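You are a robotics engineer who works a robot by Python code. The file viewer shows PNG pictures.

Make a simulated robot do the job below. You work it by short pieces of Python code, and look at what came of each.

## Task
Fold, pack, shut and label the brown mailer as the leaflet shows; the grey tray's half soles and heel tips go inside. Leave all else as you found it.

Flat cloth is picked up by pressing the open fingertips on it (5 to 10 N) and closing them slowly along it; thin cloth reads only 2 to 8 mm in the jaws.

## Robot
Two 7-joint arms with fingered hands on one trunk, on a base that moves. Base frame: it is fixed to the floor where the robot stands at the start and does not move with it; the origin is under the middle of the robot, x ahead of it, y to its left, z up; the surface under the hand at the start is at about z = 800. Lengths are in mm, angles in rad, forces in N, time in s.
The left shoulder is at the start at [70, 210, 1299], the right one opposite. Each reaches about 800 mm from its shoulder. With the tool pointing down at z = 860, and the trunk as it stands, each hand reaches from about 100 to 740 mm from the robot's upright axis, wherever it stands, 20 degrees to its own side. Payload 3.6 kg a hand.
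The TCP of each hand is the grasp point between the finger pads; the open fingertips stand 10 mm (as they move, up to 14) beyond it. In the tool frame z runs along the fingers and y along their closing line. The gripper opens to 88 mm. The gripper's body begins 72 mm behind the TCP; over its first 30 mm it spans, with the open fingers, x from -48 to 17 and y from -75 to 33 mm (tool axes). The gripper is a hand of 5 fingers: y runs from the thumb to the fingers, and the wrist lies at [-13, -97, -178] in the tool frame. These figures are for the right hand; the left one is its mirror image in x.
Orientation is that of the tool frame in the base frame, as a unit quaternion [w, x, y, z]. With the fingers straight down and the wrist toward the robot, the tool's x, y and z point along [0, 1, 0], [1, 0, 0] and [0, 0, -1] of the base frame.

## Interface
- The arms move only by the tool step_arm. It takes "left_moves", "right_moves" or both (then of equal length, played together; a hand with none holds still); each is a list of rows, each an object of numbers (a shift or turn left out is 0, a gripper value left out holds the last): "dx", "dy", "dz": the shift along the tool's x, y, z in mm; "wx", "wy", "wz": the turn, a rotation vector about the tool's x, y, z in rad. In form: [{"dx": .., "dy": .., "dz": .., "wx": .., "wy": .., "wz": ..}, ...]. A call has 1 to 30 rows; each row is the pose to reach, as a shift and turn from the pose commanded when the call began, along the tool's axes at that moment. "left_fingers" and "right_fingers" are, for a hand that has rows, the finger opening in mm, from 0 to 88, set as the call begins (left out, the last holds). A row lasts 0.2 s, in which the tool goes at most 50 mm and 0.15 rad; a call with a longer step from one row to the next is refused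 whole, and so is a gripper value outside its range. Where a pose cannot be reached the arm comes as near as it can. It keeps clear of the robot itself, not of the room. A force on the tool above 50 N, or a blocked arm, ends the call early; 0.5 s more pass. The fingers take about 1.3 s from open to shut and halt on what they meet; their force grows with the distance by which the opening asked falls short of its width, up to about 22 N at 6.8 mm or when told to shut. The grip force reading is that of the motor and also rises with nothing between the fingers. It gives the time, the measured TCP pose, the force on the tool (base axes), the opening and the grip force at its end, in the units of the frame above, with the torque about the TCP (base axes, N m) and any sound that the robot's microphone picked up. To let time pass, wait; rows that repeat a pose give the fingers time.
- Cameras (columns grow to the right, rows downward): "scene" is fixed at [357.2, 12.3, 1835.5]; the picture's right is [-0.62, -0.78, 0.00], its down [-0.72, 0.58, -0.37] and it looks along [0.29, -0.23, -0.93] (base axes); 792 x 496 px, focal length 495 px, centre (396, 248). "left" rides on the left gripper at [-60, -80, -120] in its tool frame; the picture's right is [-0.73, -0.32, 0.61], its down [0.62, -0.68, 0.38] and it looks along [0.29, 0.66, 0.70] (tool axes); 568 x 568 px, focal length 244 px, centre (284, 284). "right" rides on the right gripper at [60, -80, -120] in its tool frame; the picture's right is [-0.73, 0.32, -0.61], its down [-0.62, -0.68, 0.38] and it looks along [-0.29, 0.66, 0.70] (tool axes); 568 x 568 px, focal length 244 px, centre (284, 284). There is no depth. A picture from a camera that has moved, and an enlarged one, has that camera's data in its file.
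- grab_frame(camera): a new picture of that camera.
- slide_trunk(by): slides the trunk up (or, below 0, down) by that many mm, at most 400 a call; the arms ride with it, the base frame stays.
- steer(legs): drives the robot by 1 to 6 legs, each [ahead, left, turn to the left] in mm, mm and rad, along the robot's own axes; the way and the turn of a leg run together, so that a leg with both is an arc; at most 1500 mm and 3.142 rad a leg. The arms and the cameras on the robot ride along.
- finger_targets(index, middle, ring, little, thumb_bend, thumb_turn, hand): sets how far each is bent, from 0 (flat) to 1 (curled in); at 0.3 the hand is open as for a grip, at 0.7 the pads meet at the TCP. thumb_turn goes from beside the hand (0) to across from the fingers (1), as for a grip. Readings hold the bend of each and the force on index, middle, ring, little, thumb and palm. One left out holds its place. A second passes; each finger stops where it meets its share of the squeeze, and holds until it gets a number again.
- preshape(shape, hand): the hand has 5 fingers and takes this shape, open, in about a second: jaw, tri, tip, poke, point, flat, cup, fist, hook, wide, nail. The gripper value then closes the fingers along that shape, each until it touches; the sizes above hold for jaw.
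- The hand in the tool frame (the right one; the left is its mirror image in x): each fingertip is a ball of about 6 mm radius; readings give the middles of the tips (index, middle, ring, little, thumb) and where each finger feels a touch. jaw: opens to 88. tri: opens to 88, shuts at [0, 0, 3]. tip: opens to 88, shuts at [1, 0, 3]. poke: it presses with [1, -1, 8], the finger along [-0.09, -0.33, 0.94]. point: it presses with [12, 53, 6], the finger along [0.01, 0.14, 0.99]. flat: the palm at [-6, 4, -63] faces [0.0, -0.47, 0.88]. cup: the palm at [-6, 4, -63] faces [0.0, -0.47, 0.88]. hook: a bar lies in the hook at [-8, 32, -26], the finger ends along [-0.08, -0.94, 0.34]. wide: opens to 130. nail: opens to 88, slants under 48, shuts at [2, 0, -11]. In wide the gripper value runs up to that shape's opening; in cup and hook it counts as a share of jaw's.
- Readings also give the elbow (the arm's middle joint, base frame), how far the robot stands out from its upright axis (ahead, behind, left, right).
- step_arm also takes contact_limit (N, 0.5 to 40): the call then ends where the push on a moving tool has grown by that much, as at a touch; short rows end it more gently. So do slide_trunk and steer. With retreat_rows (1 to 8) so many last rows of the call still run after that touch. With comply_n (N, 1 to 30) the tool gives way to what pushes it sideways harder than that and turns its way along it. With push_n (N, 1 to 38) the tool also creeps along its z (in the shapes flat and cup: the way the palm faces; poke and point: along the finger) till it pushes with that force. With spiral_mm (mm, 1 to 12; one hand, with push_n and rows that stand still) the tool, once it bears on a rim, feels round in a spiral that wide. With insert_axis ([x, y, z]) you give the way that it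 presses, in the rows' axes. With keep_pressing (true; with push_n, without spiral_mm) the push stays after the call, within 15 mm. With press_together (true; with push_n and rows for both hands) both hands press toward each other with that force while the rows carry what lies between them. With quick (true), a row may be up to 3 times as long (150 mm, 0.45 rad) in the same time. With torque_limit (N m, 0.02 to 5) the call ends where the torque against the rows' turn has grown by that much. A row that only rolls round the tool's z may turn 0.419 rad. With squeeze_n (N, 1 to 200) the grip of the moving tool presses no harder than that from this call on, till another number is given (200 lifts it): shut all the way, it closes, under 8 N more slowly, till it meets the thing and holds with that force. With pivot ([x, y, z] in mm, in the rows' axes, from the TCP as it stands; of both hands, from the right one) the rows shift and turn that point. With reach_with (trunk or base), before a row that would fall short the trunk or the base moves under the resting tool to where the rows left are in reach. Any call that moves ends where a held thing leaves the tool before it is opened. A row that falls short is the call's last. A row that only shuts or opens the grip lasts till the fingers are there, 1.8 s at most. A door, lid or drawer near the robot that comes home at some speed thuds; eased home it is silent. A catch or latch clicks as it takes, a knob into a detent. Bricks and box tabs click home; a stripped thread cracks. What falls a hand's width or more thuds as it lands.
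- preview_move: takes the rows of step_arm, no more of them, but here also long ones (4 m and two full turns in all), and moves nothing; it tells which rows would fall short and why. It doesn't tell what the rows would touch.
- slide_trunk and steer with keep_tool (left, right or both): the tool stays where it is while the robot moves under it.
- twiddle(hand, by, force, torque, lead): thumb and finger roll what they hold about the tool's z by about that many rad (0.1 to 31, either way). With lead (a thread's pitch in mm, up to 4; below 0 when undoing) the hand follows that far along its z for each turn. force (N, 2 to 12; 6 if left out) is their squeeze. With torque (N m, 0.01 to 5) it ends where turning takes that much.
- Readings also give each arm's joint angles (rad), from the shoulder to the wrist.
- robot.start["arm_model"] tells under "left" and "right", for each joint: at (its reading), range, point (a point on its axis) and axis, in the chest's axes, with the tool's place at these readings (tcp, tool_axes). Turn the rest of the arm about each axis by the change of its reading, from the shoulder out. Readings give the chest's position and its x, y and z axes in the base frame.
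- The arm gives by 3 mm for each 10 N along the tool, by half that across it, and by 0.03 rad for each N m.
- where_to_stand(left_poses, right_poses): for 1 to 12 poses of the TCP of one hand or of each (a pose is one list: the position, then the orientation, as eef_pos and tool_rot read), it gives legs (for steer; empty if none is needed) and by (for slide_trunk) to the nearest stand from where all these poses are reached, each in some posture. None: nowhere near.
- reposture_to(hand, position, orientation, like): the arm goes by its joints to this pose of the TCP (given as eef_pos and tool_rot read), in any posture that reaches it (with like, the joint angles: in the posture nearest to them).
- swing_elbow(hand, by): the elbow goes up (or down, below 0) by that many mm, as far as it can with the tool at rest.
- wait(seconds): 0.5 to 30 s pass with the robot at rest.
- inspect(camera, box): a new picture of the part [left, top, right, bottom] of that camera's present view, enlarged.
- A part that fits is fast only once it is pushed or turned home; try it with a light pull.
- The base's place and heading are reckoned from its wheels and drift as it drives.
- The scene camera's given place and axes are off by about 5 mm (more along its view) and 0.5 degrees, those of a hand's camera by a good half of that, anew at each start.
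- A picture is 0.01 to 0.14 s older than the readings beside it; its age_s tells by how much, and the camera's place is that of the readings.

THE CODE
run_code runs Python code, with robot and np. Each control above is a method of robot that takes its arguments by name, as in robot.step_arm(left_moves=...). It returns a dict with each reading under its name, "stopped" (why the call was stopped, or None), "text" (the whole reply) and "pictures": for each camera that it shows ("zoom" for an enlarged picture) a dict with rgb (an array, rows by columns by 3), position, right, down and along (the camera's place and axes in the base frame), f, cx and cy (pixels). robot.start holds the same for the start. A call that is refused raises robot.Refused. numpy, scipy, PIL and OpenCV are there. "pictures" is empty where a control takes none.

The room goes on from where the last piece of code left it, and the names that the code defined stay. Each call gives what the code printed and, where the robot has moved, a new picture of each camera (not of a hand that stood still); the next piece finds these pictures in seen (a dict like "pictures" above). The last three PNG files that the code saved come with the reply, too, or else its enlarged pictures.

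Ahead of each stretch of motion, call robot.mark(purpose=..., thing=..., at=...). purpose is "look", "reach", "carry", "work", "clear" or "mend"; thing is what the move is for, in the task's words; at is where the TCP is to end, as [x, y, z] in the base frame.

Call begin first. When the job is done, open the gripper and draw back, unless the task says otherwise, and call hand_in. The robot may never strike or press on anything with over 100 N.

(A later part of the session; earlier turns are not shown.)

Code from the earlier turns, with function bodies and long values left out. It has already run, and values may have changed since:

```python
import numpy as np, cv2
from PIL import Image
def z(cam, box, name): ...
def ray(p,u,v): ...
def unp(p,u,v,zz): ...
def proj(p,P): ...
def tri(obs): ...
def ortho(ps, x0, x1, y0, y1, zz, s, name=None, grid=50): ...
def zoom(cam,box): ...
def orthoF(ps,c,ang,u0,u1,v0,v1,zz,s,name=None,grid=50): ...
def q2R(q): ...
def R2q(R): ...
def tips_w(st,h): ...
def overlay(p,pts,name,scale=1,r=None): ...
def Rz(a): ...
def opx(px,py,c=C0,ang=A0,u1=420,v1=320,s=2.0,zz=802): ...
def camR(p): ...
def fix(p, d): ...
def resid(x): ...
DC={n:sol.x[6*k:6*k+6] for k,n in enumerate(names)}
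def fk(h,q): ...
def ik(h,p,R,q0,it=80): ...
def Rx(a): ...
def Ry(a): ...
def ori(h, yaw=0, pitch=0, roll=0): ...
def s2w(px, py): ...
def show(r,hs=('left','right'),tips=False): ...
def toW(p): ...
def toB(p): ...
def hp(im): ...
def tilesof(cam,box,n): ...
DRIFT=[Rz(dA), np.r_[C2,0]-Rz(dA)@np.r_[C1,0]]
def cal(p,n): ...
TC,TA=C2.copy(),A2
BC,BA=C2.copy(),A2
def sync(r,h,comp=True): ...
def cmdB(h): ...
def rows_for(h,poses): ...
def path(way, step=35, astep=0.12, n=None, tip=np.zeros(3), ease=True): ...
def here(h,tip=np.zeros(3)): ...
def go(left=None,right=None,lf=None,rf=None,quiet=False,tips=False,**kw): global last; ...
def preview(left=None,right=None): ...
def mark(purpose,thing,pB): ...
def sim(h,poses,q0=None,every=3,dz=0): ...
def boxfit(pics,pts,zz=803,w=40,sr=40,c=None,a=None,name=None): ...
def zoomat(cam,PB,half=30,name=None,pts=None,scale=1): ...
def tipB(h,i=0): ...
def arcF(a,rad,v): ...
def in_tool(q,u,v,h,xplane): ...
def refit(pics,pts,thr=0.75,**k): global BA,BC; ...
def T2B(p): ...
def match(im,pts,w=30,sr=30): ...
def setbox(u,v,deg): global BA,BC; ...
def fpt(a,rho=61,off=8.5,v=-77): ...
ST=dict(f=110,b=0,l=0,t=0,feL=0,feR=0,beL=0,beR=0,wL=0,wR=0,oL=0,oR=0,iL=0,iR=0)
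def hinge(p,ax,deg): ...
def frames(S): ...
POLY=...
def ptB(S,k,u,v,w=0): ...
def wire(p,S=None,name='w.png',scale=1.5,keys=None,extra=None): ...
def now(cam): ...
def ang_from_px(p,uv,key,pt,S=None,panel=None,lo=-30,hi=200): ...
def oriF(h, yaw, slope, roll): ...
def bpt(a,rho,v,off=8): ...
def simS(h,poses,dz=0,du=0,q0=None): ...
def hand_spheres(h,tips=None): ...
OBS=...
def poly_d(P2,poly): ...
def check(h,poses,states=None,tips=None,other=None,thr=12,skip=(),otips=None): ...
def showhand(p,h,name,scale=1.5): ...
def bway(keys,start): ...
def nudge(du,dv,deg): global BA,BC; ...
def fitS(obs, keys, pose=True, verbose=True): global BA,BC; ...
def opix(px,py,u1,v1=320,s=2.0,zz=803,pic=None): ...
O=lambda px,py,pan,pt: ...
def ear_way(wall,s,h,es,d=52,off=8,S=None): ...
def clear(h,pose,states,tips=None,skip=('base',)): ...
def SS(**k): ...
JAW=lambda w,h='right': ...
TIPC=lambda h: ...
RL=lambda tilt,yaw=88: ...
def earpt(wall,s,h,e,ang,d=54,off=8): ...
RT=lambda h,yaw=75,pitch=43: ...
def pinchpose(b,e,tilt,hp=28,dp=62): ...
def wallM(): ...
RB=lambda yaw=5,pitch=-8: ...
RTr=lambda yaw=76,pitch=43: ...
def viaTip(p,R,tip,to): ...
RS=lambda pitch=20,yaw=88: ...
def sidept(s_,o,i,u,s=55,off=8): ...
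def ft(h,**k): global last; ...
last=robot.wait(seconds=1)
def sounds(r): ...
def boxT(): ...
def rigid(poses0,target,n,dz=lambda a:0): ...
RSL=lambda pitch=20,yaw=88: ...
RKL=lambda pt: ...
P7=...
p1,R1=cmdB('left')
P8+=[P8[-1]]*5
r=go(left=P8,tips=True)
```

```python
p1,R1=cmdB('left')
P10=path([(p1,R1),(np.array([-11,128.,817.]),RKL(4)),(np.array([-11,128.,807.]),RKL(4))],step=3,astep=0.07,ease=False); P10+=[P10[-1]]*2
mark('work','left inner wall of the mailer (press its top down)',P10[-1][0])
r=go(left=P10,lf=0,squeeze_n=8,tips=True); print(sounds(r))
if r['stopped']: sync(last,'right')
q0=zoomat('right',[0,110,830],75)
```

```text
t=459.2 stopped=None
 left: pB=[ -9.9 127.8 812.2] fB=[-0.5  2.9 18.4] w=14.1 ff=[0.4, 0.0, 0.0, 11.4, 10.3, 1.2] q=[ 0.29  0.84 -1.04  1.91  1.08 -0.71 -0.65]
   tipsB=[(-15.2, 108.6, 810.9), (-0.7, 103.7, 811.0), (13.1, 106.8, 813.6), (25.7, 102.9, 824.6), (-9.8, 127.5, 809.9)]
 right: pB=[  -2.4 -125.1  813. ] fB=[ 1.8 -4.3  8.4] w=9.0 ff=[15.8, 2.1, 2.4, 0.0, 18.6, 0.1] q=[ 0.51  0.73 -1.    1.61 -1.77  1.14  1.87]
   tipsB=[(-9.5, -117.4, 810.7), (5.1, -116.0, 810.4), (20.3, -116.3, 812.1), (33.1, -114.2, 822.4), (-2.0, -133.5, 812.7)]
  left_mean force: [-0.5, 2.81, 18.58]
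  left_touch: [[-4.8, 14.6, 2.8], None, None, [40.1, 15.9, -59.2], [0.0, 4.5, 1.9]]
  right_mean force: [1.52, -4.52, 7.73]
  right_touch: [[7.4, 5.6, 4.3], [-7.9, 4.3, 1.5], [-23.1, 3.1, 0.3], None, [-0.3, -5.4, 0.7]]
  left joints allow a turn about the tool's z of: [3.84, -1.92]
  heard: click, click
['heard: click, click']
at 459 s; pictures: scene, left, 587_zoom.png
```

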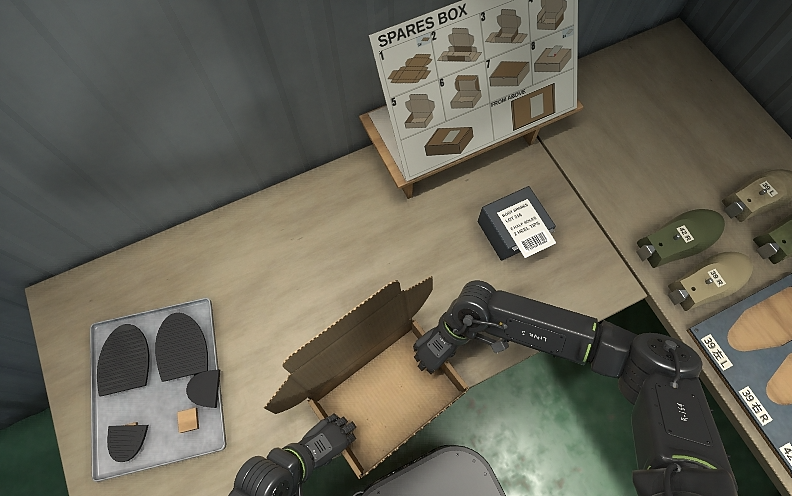

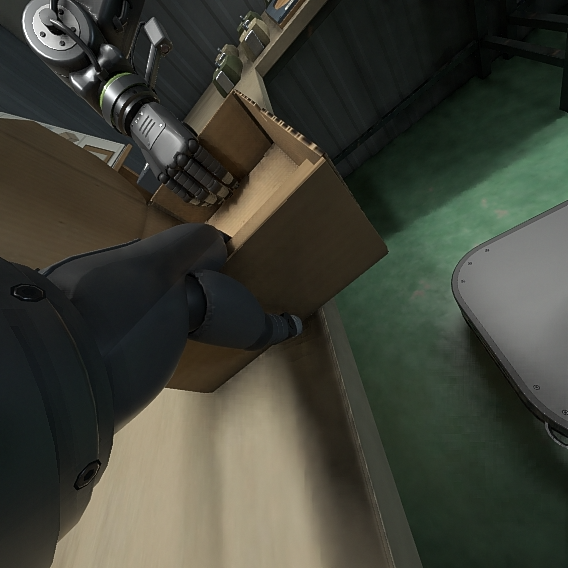

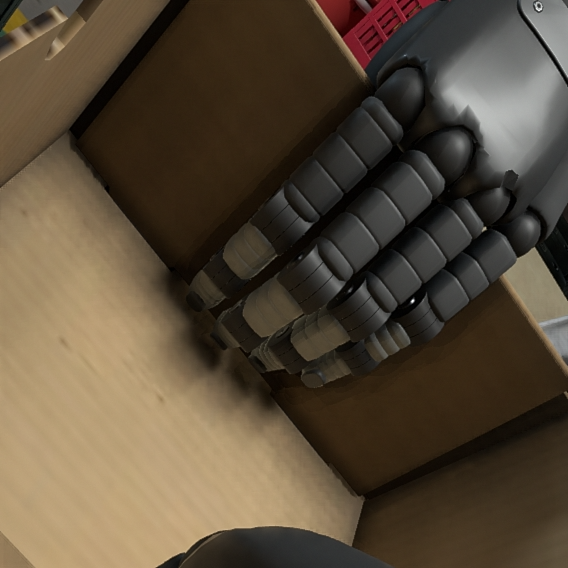

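```python
import inspect as _i
ST.update(oL=90,iL=180,feL=90,beL=90)
print(ST)
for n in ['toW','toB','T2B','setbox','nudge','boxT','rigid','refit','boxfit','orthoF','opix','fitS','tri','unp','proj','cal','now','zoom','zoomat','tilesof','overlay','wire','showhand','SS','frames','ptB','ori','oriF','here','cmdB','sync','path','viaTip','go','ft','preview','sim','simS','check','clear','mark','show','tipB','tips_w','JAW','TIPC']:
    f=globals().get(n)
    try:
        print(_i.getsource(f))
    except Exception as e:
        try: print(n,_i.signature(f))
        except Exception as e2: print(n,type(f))
print(TC,TA,BC,BA,DRIFT)
print(OBS)
print(POLY.keys())
```

```text
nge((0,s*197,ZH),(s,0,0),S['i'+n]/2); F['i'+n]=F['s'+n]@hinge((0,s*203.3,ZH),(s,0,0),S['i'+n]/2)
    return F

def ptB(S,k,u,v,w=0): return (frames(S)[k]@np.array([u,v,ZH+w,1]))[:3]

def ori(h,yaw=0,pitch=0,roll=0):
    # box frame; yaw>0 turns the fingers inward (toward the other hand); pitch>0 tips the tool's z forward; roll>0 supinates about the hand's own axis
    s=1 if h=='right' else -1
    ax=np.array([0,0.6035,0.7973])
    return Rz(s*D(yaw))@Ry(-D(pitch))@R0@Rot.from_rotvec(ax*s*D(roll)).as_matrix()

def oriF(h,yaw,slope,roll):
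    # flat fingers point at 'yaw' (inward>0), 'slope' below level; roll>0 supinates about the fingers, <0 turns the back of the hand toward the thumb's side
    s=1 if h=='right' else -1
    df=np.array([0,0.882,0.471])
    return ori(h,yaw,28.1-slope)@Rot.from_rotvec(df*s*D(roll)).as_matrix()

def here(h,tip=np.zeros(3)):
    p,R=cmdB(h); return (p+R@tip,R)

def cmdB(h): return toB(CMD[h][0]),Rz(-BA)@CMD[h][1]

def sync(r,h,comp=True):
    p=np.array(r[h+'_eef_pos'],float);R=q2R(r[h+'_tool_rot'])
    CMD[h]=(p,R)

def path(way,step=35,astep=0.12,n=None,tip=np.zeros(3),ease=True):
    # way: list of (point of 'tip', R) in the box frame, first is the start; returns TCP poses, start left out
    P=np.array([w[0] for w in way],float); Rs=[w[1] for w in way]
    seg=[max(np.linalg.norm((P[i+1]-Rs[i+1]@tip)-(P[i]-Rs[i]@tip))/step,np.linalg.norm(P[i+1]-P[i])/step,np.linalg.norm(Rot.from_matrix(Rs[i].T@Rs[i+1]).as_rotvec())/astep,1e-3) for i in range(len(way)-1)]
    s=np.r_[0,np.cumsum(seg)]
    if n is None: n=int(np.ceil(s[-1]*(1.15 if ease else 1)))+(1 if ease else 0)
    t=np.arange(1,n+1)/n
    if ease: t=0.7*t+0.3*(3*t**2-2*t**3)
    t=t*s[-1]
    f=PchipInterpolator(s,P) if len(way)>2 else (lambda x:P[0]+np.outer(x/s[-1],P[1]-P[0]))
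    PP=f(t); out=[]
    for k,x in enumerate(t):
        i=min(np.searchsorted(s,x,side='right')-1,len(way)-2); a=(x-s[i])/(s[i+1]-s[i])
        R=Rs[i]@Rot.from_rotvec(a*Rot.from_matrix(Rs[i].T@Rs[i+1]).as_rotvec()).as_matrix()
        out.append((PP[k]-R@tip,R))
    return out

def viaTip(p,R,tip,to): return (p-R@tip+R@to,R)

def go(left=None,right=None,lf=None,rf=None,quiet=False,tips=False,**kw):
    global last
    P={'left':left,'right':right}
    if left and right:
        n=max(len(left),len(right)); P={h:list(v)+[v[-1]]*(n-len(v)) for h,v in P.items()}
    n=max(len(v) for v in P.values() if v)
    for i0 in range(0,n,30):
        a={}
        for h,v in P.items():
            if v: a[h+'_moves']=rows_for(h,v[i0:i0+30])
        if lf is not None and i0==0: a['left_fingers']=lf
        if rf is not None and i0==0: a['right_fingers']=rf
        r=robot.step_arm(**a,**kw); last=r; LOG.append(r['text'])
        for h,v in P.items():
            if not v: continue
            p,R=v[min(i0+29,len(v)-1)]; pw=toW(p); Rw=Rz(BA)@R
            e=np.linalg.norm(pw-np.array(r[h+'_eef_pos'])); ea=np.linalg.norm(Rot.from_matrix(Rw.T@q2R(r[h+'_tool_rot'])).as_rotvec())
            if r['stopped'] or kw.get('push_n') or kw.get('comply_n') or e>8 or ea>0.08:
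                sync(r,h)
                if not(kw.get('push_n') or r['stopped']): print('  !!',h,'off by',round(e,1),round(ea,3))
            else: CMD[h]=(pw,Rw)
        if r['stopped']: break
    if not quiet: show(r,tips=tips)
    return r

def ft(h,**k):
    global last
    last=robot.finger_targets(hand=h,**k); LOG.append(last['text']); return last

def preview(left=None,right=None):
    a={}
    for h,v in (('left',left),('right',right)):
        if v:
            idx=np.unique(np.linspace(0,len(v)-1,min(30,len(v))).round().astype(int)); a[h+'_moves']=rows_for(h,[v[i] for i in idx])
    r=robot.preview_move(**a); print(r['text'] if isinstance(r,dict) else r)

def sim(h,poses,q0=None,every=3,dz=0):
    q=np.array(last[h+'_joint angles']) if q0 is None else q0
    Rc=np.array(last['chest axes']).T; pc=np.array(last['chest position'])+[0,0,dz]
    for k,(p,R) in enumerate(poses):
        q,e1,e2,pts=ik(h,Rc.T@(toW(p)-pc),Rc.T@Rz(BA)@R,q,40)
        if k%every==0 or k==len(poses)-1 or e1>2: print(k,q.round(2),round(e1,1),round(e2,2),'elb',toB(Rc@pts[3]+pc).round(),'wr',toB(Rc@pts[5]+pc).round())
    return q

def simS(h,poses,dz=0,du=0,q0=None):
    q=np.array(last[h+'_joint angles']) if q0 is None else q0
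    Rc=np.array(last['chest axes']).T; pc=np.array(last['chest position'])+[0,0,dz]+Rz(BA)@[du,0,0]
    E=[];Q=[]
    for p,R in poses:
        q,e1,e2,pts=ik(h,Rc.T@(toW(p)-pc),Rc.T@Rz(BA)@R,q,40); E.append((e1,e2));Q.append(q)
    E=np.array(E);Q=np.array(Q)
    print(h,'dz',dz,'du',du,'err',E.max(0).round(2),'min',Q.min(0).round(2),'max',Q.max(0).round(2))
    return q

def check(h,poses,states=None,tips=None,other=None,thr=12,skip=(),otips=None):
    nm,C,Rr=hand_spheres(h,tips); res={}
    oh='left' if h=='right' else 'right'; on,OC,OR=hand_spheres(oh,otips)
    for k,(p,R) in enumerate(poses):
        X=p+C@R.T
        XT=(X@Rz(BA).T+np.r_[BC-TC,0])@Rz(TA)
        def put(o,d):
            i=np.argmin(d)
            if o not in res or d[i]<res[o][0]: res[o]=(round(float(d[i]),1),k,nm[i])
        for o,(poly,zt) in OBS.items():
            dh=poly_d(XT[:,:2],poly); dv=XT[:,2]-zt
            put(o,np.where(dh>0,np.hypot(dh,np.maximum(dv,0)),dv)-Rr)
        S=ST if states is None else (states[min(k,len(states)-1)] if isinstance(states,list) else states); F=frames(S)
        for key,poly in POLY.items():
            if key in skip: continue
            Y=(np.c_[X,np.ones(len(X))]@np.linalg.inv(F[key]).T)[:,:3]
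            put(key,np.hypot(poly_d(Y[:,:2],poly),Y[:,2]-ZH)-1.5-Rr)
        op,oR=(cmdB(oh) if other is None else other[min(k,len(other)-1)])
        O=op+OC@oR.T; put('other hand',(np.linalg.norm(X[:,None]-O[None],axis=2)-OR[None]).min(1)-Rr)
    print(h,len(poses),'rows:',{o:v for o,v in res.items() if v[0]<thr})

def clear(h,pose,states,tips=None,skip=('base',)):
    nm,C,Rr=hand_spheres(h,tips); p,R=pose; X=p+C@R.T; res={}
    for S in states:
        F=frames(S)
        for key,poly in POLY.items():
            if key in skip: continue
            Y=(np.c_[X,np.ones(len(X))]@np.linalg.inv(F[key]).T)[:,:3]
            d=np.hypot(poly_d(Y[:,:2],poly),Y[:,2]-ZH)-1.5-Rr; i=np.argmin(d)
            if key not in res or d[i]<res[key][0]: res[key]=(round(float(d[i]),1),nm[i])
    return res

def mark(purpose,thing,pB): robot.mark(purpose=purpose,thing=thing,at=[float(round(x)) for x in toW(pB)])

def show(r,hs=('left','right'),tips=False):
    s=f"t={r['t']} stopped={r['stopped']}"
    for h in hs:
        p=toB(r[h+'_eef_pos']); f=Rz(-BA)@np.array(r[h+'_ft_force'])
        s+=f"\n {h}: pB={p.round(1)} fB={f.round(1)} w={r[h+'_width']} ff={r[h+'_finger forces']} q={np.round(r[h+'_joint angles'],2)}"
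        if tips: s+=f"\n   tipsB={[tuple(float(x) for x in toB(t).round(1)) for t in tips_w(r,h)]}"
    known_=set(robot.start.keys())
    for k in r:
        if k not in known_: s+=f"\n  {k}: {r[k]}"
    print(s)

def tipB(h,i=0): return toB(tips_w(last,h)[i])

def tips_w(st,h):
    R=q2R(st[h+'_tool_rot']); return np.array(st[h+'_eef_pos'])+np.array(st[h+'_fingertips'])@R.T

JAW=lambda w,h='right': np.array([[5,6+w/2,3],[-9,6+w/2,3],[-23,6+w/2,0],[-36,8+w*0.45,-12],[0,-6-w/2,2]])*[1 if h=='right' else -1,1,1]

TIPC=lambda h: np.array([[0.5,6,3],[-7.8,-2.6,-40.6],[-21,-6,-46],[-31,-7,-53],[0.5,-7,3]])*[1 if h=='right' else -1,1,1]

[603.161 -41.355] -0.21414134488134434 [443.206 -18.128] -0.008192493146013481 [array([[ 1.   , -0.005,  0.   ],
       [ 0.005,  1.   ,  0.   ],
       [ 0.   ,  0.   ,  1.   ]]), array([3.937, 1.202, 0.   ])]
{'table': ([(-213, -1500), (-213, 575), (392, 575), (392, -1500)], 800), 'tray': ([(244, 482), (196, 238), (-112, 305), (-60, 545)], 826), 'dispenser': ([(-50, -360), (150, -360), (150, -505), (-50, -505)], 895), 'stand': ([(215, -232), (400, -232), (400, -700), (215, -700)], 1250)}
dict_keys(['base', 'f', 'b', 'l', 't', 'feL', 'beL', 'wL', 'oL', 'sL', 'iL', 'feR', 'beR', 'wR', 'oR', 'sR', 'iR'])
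at 459 s; pictures: none, as the robot has not moved
```

```python
p=now('scene'); Image.fromarray(cv2.resize(p['rgb'],None,fx=1.8,fy=1.8,interpolation=cv2.INTER_CUBIC)).save('s.png')
sc=tilesof('scene',[100,60,700,460],(4,4))
orthoF(sc,TC,TA,-330,420,-720,620,803,1.2,'o.png')
q=zoom('scene',[480,70,590,145]); Image.fromarray(q['rgb']).save('lf.png')
```

```text
at 459 s; pictures: s.png, o.png, lf.png
```

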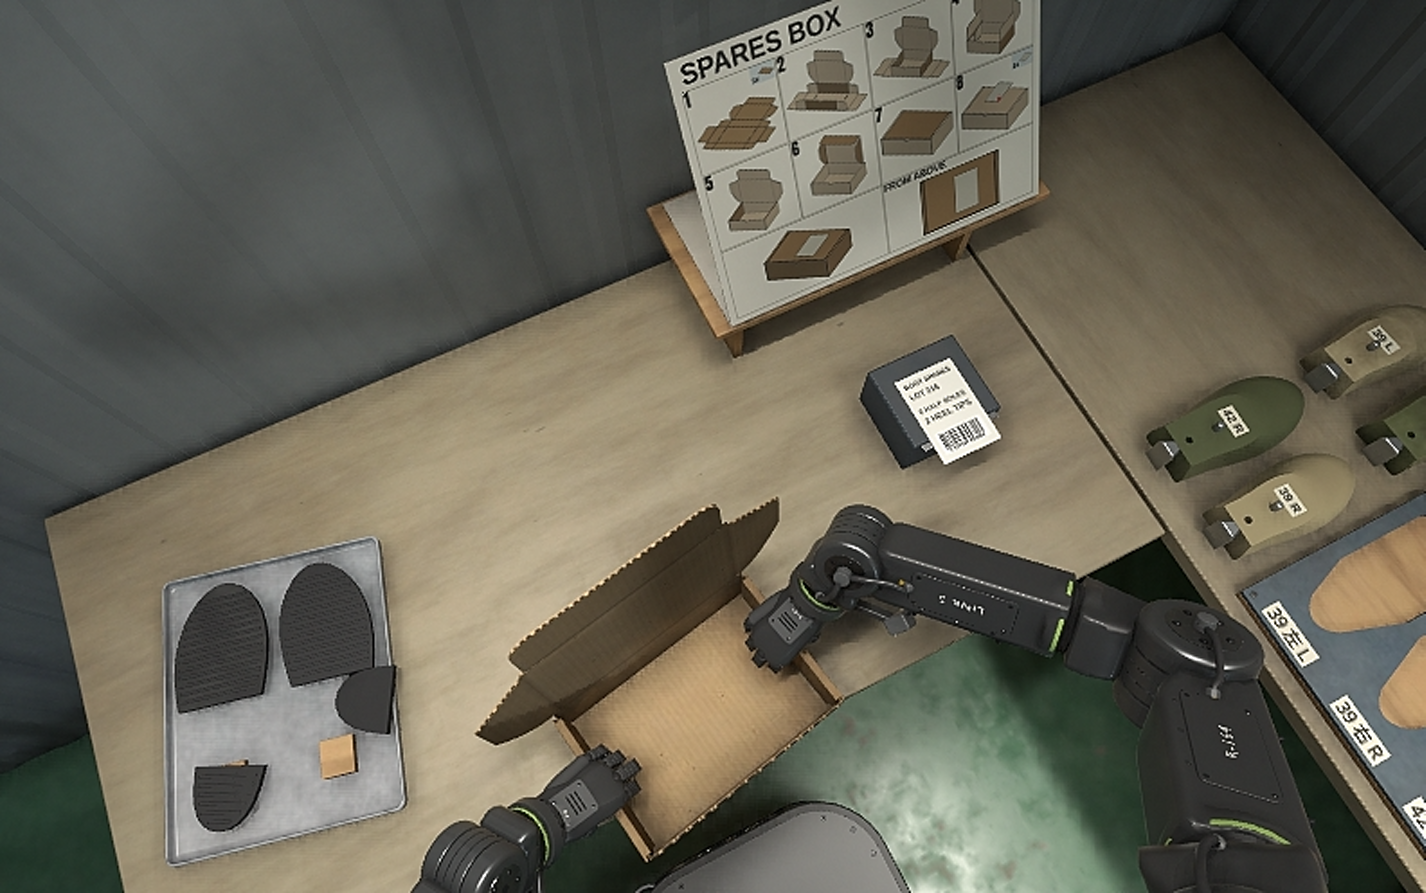

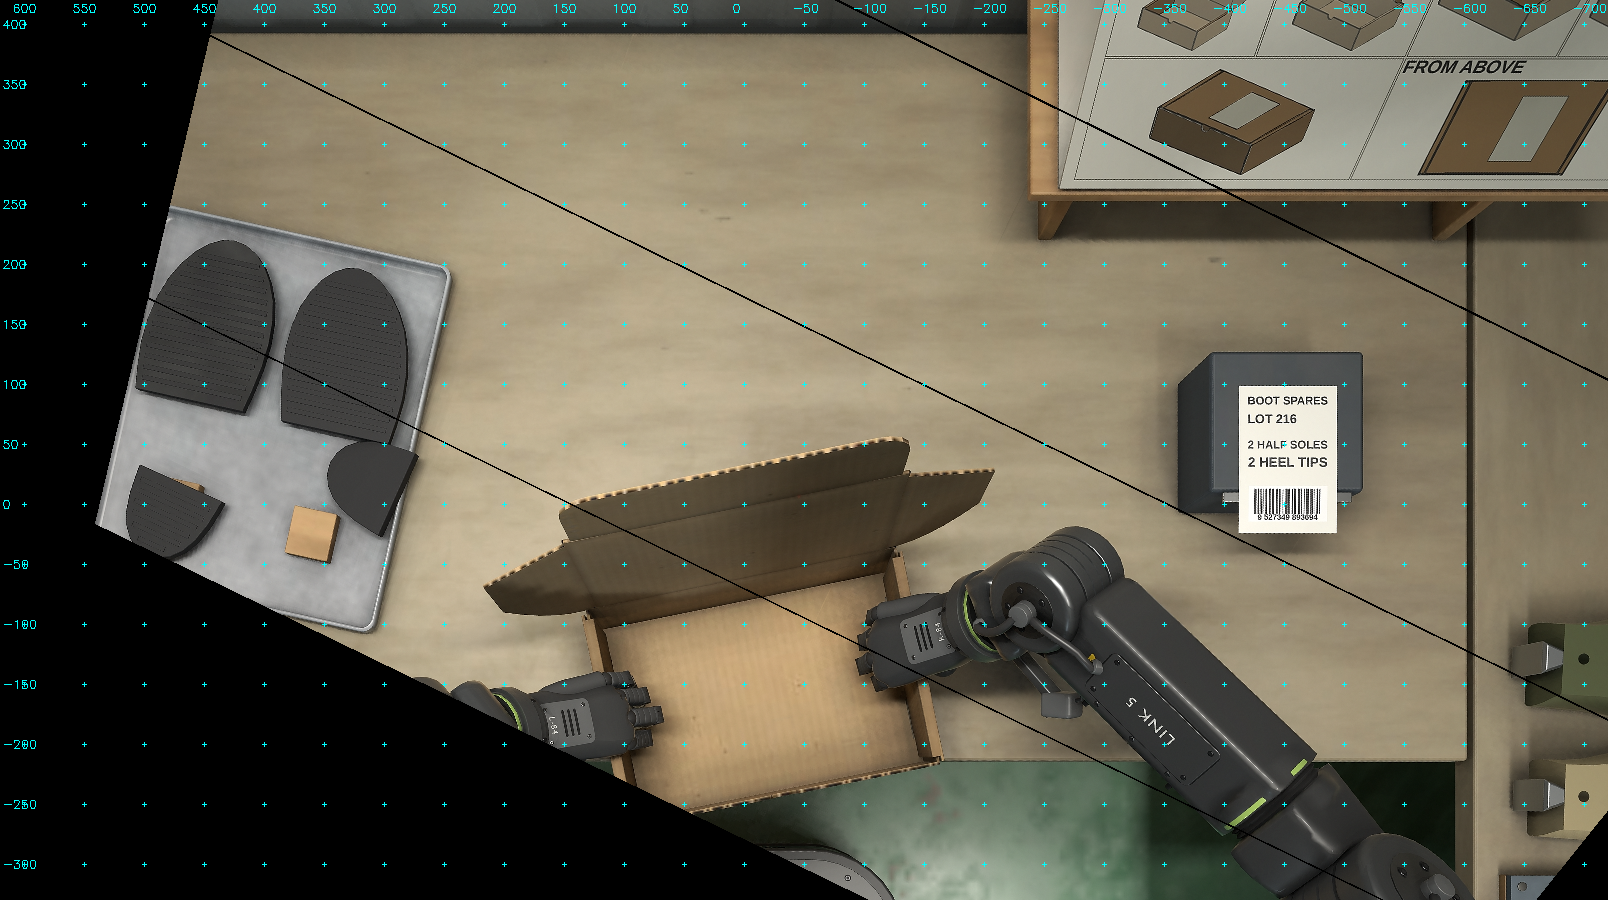

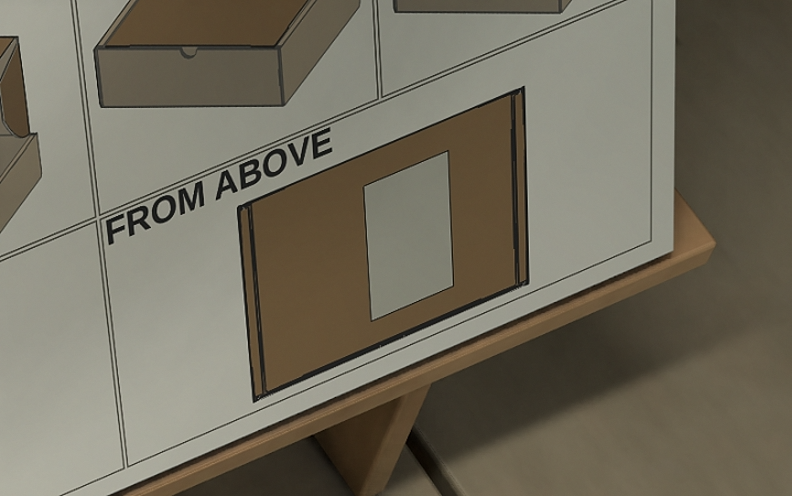

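```python
q1=zoom('scene',[425,50,535,120]); Image.fromarray(cv2.resize(q1['rgb'],None,fx=1.6,fy=1.6,interpolation=cv2.INTER_CUBIC)).save('a.png')
q2=zoom('scene',[505,20,595,80]); Image.fromarray(cv2.resize(q2['rgb'],None,fx=1.6,fy=1.6,interpolation=cv2.INTER_CUBIC)).save('b.png')
q3=zoom('scene',[405,110,495,170]); Image.fromarray(cv2.resize(q3['rgb'],None,fx=1.6,fy=1.6,interpolation=cv2.INTER_CUBIC)).save('c.png')
# homography from the top view
src=np.float32([[238,208],[525,86],[529,284],[254,402]]); dst=np.float32([[83,127.2],[83,-127.2],[-83,-127.2],[-83,127.2]])
H=cv2.getPerspectiveTransform(src,dst)
print(cv2.perspectiveTransform(np.float32([[[363,186],[448,151],[454,286],[371,321]]]),H))
```

```text
[[[ 58.113  18.248]
  [ 57.157 -57.619]
  [-57.036 -58.55 ]
  [-56.554  17.771]]]
at 459 s; pictures: a.png, b.png, c.png
```

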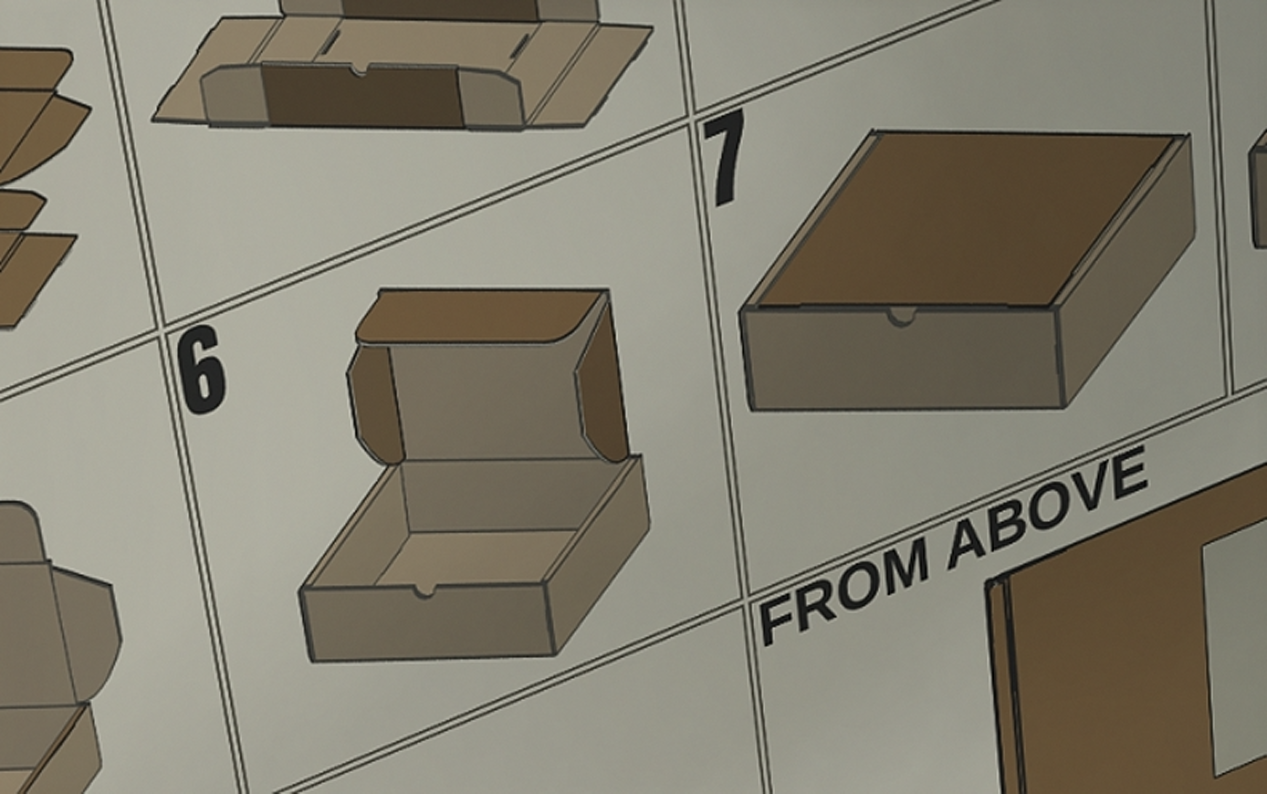

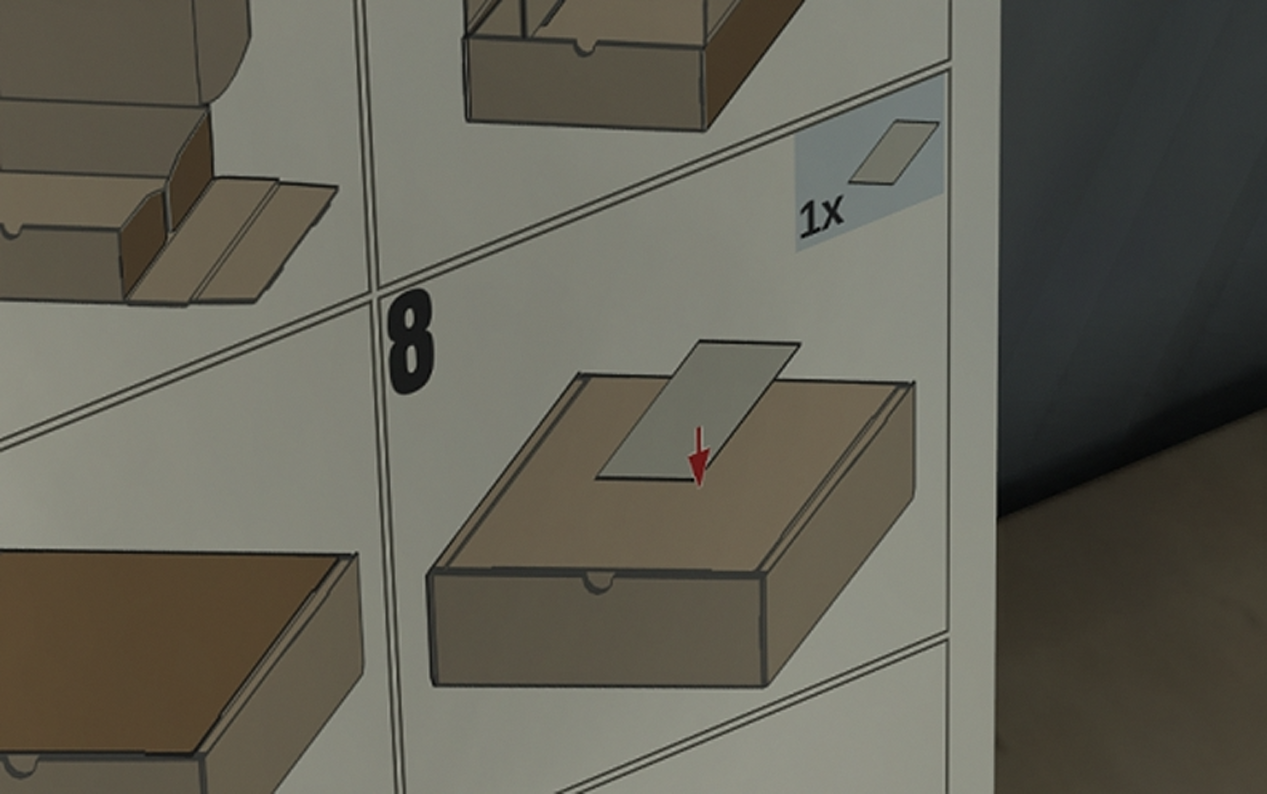

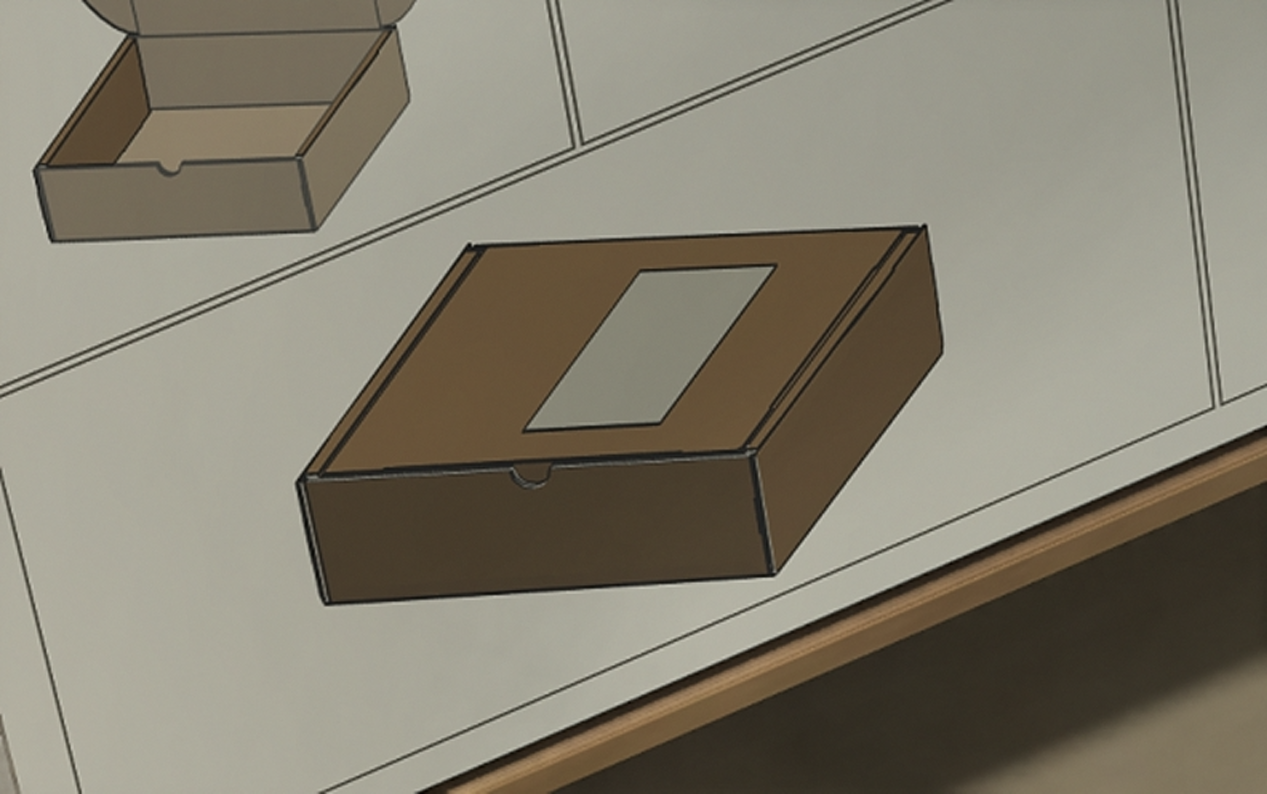

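```python
st=tilesof('scene',[80,285,240,490],(2,3))
orthoF(st,TC,TA,-130,260,220,570,818,3.0,'o.png',grid=25)
for j in robot.start['arm_model']['left']['joints'] if 'joints' in robot.start['arm_model']['left'] else [robot.start['arm_model']['left']]: print(j)
```

```text
{'at': [-0.13561, 0.2351, -0.19548, 2.21482, 0.02566, -1.40604, 0.29932], 'range': [[-1.15192, 2.96706], [-0.40143, 2.56563], [-2.56563, 2.56563], [0.03491, 2.51327], [-2.86234, 2.86234], [-1.41372, 1.41372], [-3.00197, 3.00197]], 'point': [[67.9, 143.0, 0.2], [67.9, 210.9, 0.1], [56.0, 232.3, -88.6], [56.2, 276.8, -300.7], [149.3, 251.8, -285.3], [317.8, 194.2, -198.5], [351.0, 194.2, -242.4]], 'axis': [[0.0, -1.0, 0.0005], [0.991, -0.0001, -0.1336], [0.1299, -0.2325, 0.9639], [-0.2229, -0.9541, -0.2001], [-0.8506, 0.2907, -0.4382], [-0.2351, -0.9556, -0.1775], [-0.6035, 0.0004, 0.7973]], 'slides': [False, False, False, False, False, False, False], 'tcp': [415.0, 181.5, -376.2], 'tool_axes': [[0.0, 1.0, -0.0005], [1.0, 0.0, 0.0022], [0.0022, -0.0005, -1.0]]}
at 459 s; pictures: o.png
```

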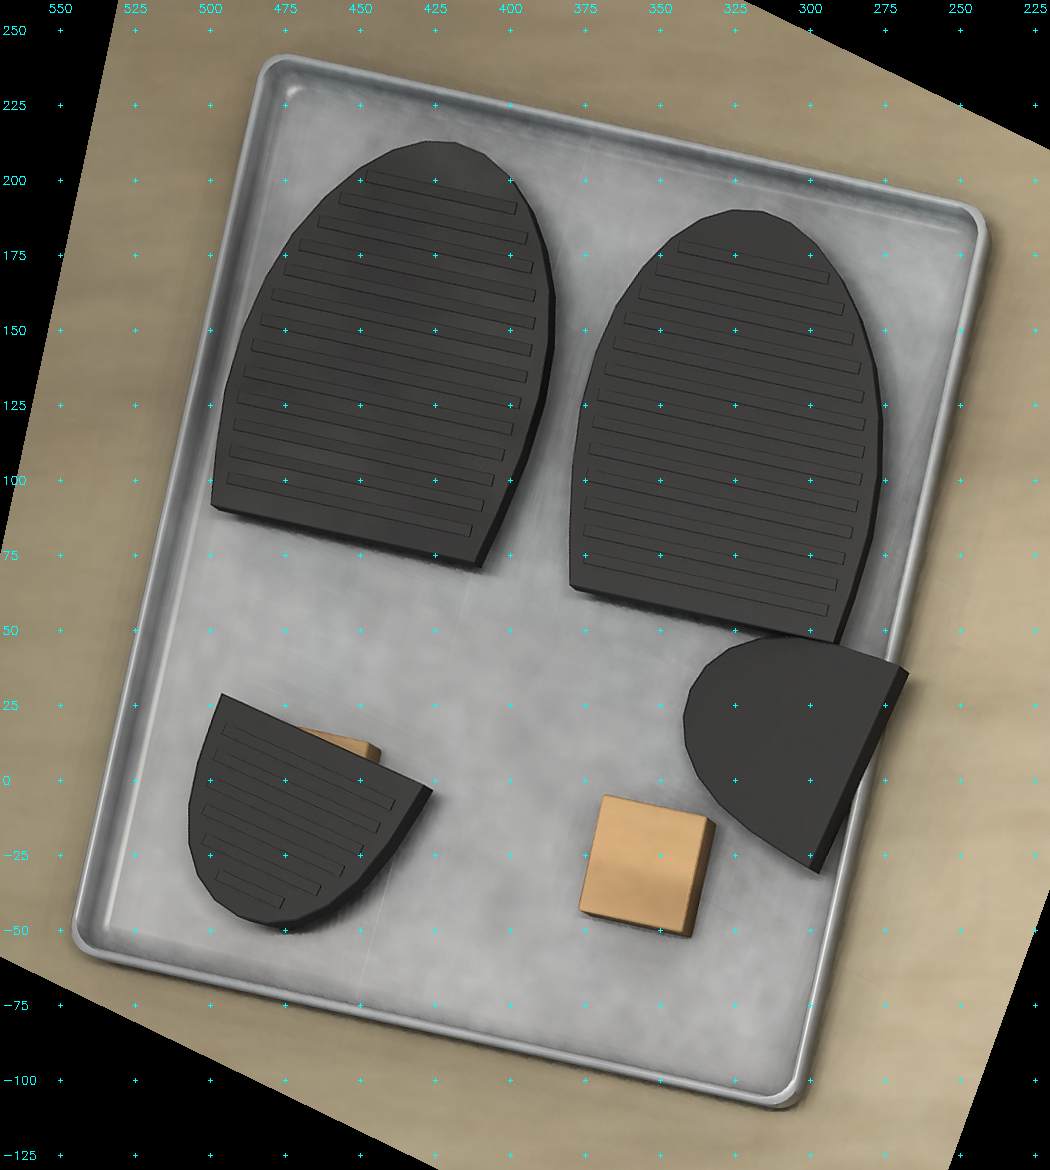

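```python
def poseT(u,v,z,R): return (T2B([u,v,z]),Rz(TA-BA)@R)
def axisT(): return (Rz(-TA)@np.r_[np.array(last['robot x, y, heading'][:2])-TC,0])[:2]
print(axisT())
def simT(h,poses,stand,dz=0,q0=None,verbose=False):
    q=np.array(last[h+'_joint angles']) if q0 is None else q0
    Rc=np.array(last['chest axes']).T; pc=np.array(last['chest position'])+[0,0,dz]+Rz(TA)@np.r_[np.array(stand)-axisT(),0]
    E=[];Q=[]
    for p,R in poses:
        q,e1,e2,pts=ik(h,Rc.T@(toW(p)-pc),Rc.T@Rz(BA)@R,q,40); E.append((e1,e2));Q.append(q)
    E=np.array(E);Q=np.array(Q)
    print(h,stand,'dz',dz,'err',E.max(0).round(2),'end',Q[-1].round(2),'elb',(Rz(-TA)@(Rc@pts[3]+pc-np.r_[TC,0])).round())
    return q
s0=poseT(-60,120,950,ori('left',90))
for stand in[(-470,60),(-440,60),(-440,120)]:
  for dz in(0,-80):
    for yaw in(102,-78):
        simT('left',path([s0,poseT(140,440,900,ori('left',yaw)),poseT(140,440,815,ori('left',yaw))]),stand,dz)
p0=cal(robot.start['pictures']['scene'],'scene'); p0=fix(robot.start['pictures']['scene'],DC['scene'])
orthoF(p0,TC,TA,-130,310,220,600,818,2.5,'o0.png',grid=25);
```

```text
[-529.583   11.885]
left (-470, 60) dz 0 err [85.54  0.14] end [ 1.12  0.58 -1.72  0.41  2.43 -1.31 -2.2 ] elb [-163.  416. 1162.]
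left (-470, 60) dz 0 err [0.04 0.  ] end [ 1.04  0.35 -1.52  0.46  0.74 -1.12  1.83] elb [-148.  350. 1136.]
left (-470, 60) dz -80 err [45.63  0.11] end [ 1.3   0.49 -2.25  0.26  2.86 -1.41 -2.25] elb [-140.  398. 1113.]
left (-470, 60) dz -80 err [0.03 0.  ] end [ 1.29  0.57 -1.84  0.93  0.97 -1.29  1.98] elb [-146.  415. 1124.]
left (-440, 60) dz 0 err [61.1   0.11] end [ 1.11  0.58 -1.8   0.38  2.52 -1.31 -2.25] elb [-135.  416. 1159.]
left (-440, 60) dz 0 err [0.04 0.  ] end [ 1.06  0.54 -1.65  0.84  0.77 -1.22  2.02] elb [-135.  405. 1147.]
left (-440, 60) dz -80 err [28.27  0.08] end [ 1.31  0.54 -2.26  0.32  2.86 -1.41 -2.25] elb [-115.  410. 1116.]
left (-440, 60) dz -80 err [0.04 0.  ] end [ 1.33  0.68 -1.91  1.15  0.96 -1.32  2.1 ] elb [-129.  443. 1136.]
left (-440, 120) dz 0 err [46.54  0.07] end [ 1.1   0.48 -1.71  0.35  2.42 -1.32 -2.17] elb [-124.  448. 1151.]
left (-440, 120) dz 0 err [0.04 0.  ] end [ 1.11  0.45 -1.77  0.89  0.83 -1.29  2.14] elb [-120.  440. 1152.]
left (-440, 120) dz -80 err [13.95  0.04] end [ 1.29  0.44 -2.24  0.3   2.86 -1.41 -2.18] elb [-105.  443. 1110.]
left (-440, 120) dz -80 err [0.04 0.  ] end [ 1.4   0.56 -2.02  1.19  1.04 -1.36  2.23] elb [-109.  473. 1145.]
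at 459 s; pictures: o0.png
```

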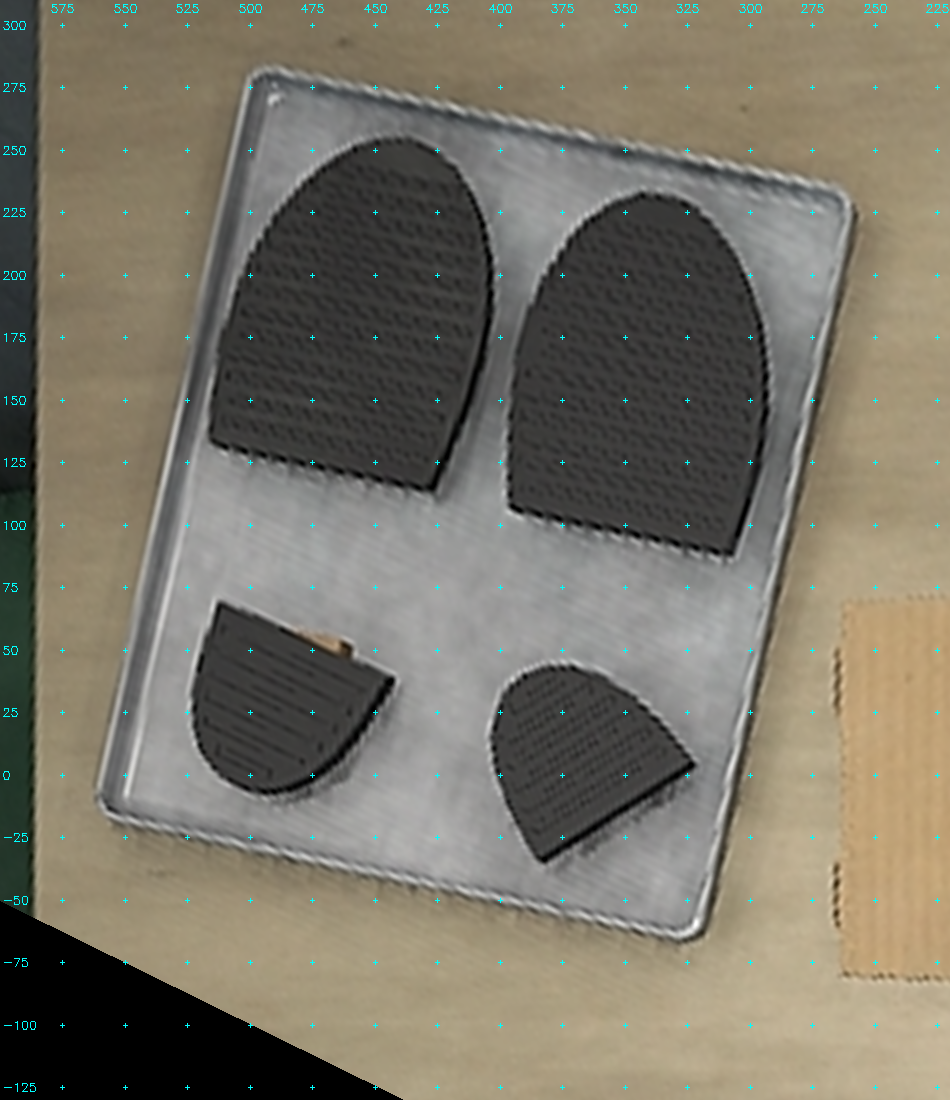

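```python
nudge(0,-3,0)
print(cmdB('left')[0],cmdB('right')[0])
P0={h:(toB(last[h+'_eef_pos']),cmdB(h)[1]) for h in('left','right')}
print({h:P0[h][0].round(1) for h in P0})
tg=(-110,-23,0)
W=rigid(P0,tg,9,dz=lambda a:6+4*a)
W={h:[(P0[h][0]+[0,0,1],P0[h][1]),(P0[h][0]+[0,0,5],P0[h][1])]+W[h] for h in W}
for h in W: simS(h,W[h])
robot.mark(purpose='carry',thing='brown mailer',at=[float(round(x)) for x in toW(W['right'][-1][0])])
r=go(W['left'],W['right'],tips=True)
setbox(*tg); show(r)
```

```text
box in table frame [-160.6  -14.2] 11.8
[-11. 131. 807.] [  -4.476 -122.774  809.   ]
{'left': array([ -9.9, 130.8, 812.2]), 'right': array([  -2.4, -122.1,  813. ])}
left dz 0 du 0 err [0. 0.] min [ 0.3   0.71 -1.17  1.58  1.11 -0.85 -1.07] max [ 0.61  0.84 -1.05  1.91  1.51 -0.71 -0.65]
right dz 0 du 0 err [0.01 0.  ] min [ 0.69  0.78 -1.48  1.58 -1.64  0.82  1.89] max [ 0.85  0.83 -1.27  1.61 -1.53  1.    2.05]
t=462.0 stopped=None
 left: pB=[ 67.1 113.7 821.1] fB=[0.8 2.7 0.6] w=13.5 ff=[0.5, 0.1, 0.0, 2.1, 6.0, 0.1] q=[ 0.52  0.69 -1.04  1.6   1.44 -0.92 -1.07]
   tipsB=[(58.1, 95.9, 820.0), (71.4, 88.3, 819.9), (85.4, 89.1, 822.7), (97.4, 82.5, 833.1), (67.5, 114.2, 818.7)]
 right: pB=[  22.6 -137.3  822.3] fB=[-0.5 -2.9 -0.4] w=8.2 ff=[12.2, 2.1, 2.4, 0.1, 17.0, 0.0] q=[ 0.51  0.74 -0.95  1.6  -1.78  1.09  2.03]
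   tipsB=[(17.8, -127.3, 818.9), (31.8, -129.9, 819.7), (46.6, -133.2, 821.3), (59.6, -133.8, 831.5), (21.4, -145.6, 822.0)]
  left_touch: [[-4.7, 14.0, 3.2], None, None, [39.6, 15.6, -56.1], [0.2, 3.7, 2.1]]
  right_touch: [[6.2, 6.5, 4.6], [-7.2, 4.6, 1.6], [-22.7, 3.7, 0.0], None, [-0.1, -3.6, 1.5]]
  left joints allow a turn about the tool's z of: [2.618, -2.269]
  right joints allow a turn about the tool's z of: [1.047, -4.538]
t=462.0 stopped=None
 left: pB=[ -8.2 133.8 821.1] fB=[0.2 2.8 0.6] w=13.5 ff=[0.5, 0.1, 0.0, 2.1, 6.0, 0.1] q=[ 0.52  0.69 -1.04  1.6   1.44 -0.92 -1.07]
 right: pB=[  -0.4 -121.   822.3] fB=[ 0.1 -2.9 -0.4] w=8.2 ff=[12.2, 2.1, 2.4, 0.1, 17.0, 0.0] q=[ 0.51  0.74 -0.95  1.6  -1.78  1.09  2.03]
  left_touch: [[-4.7, 14.0, 3.2], None, None, [39.6, 15.6, -56.1], [0.2, 3.7, 2.1]]
  right_touch: [[6.2, 6.5, 4.6], [-7.2, 4.6, 1.6], [-22.7, 3.7, 0.0], None, [-0.1, -3.6, 1.5]]
  left joints allow a turn about the tool's z of: [2.618, -2.269]
  right joints allow a turn about the tool's z of: [1.047, -4.538]
at 462 s; pictures: scene, right, left
```

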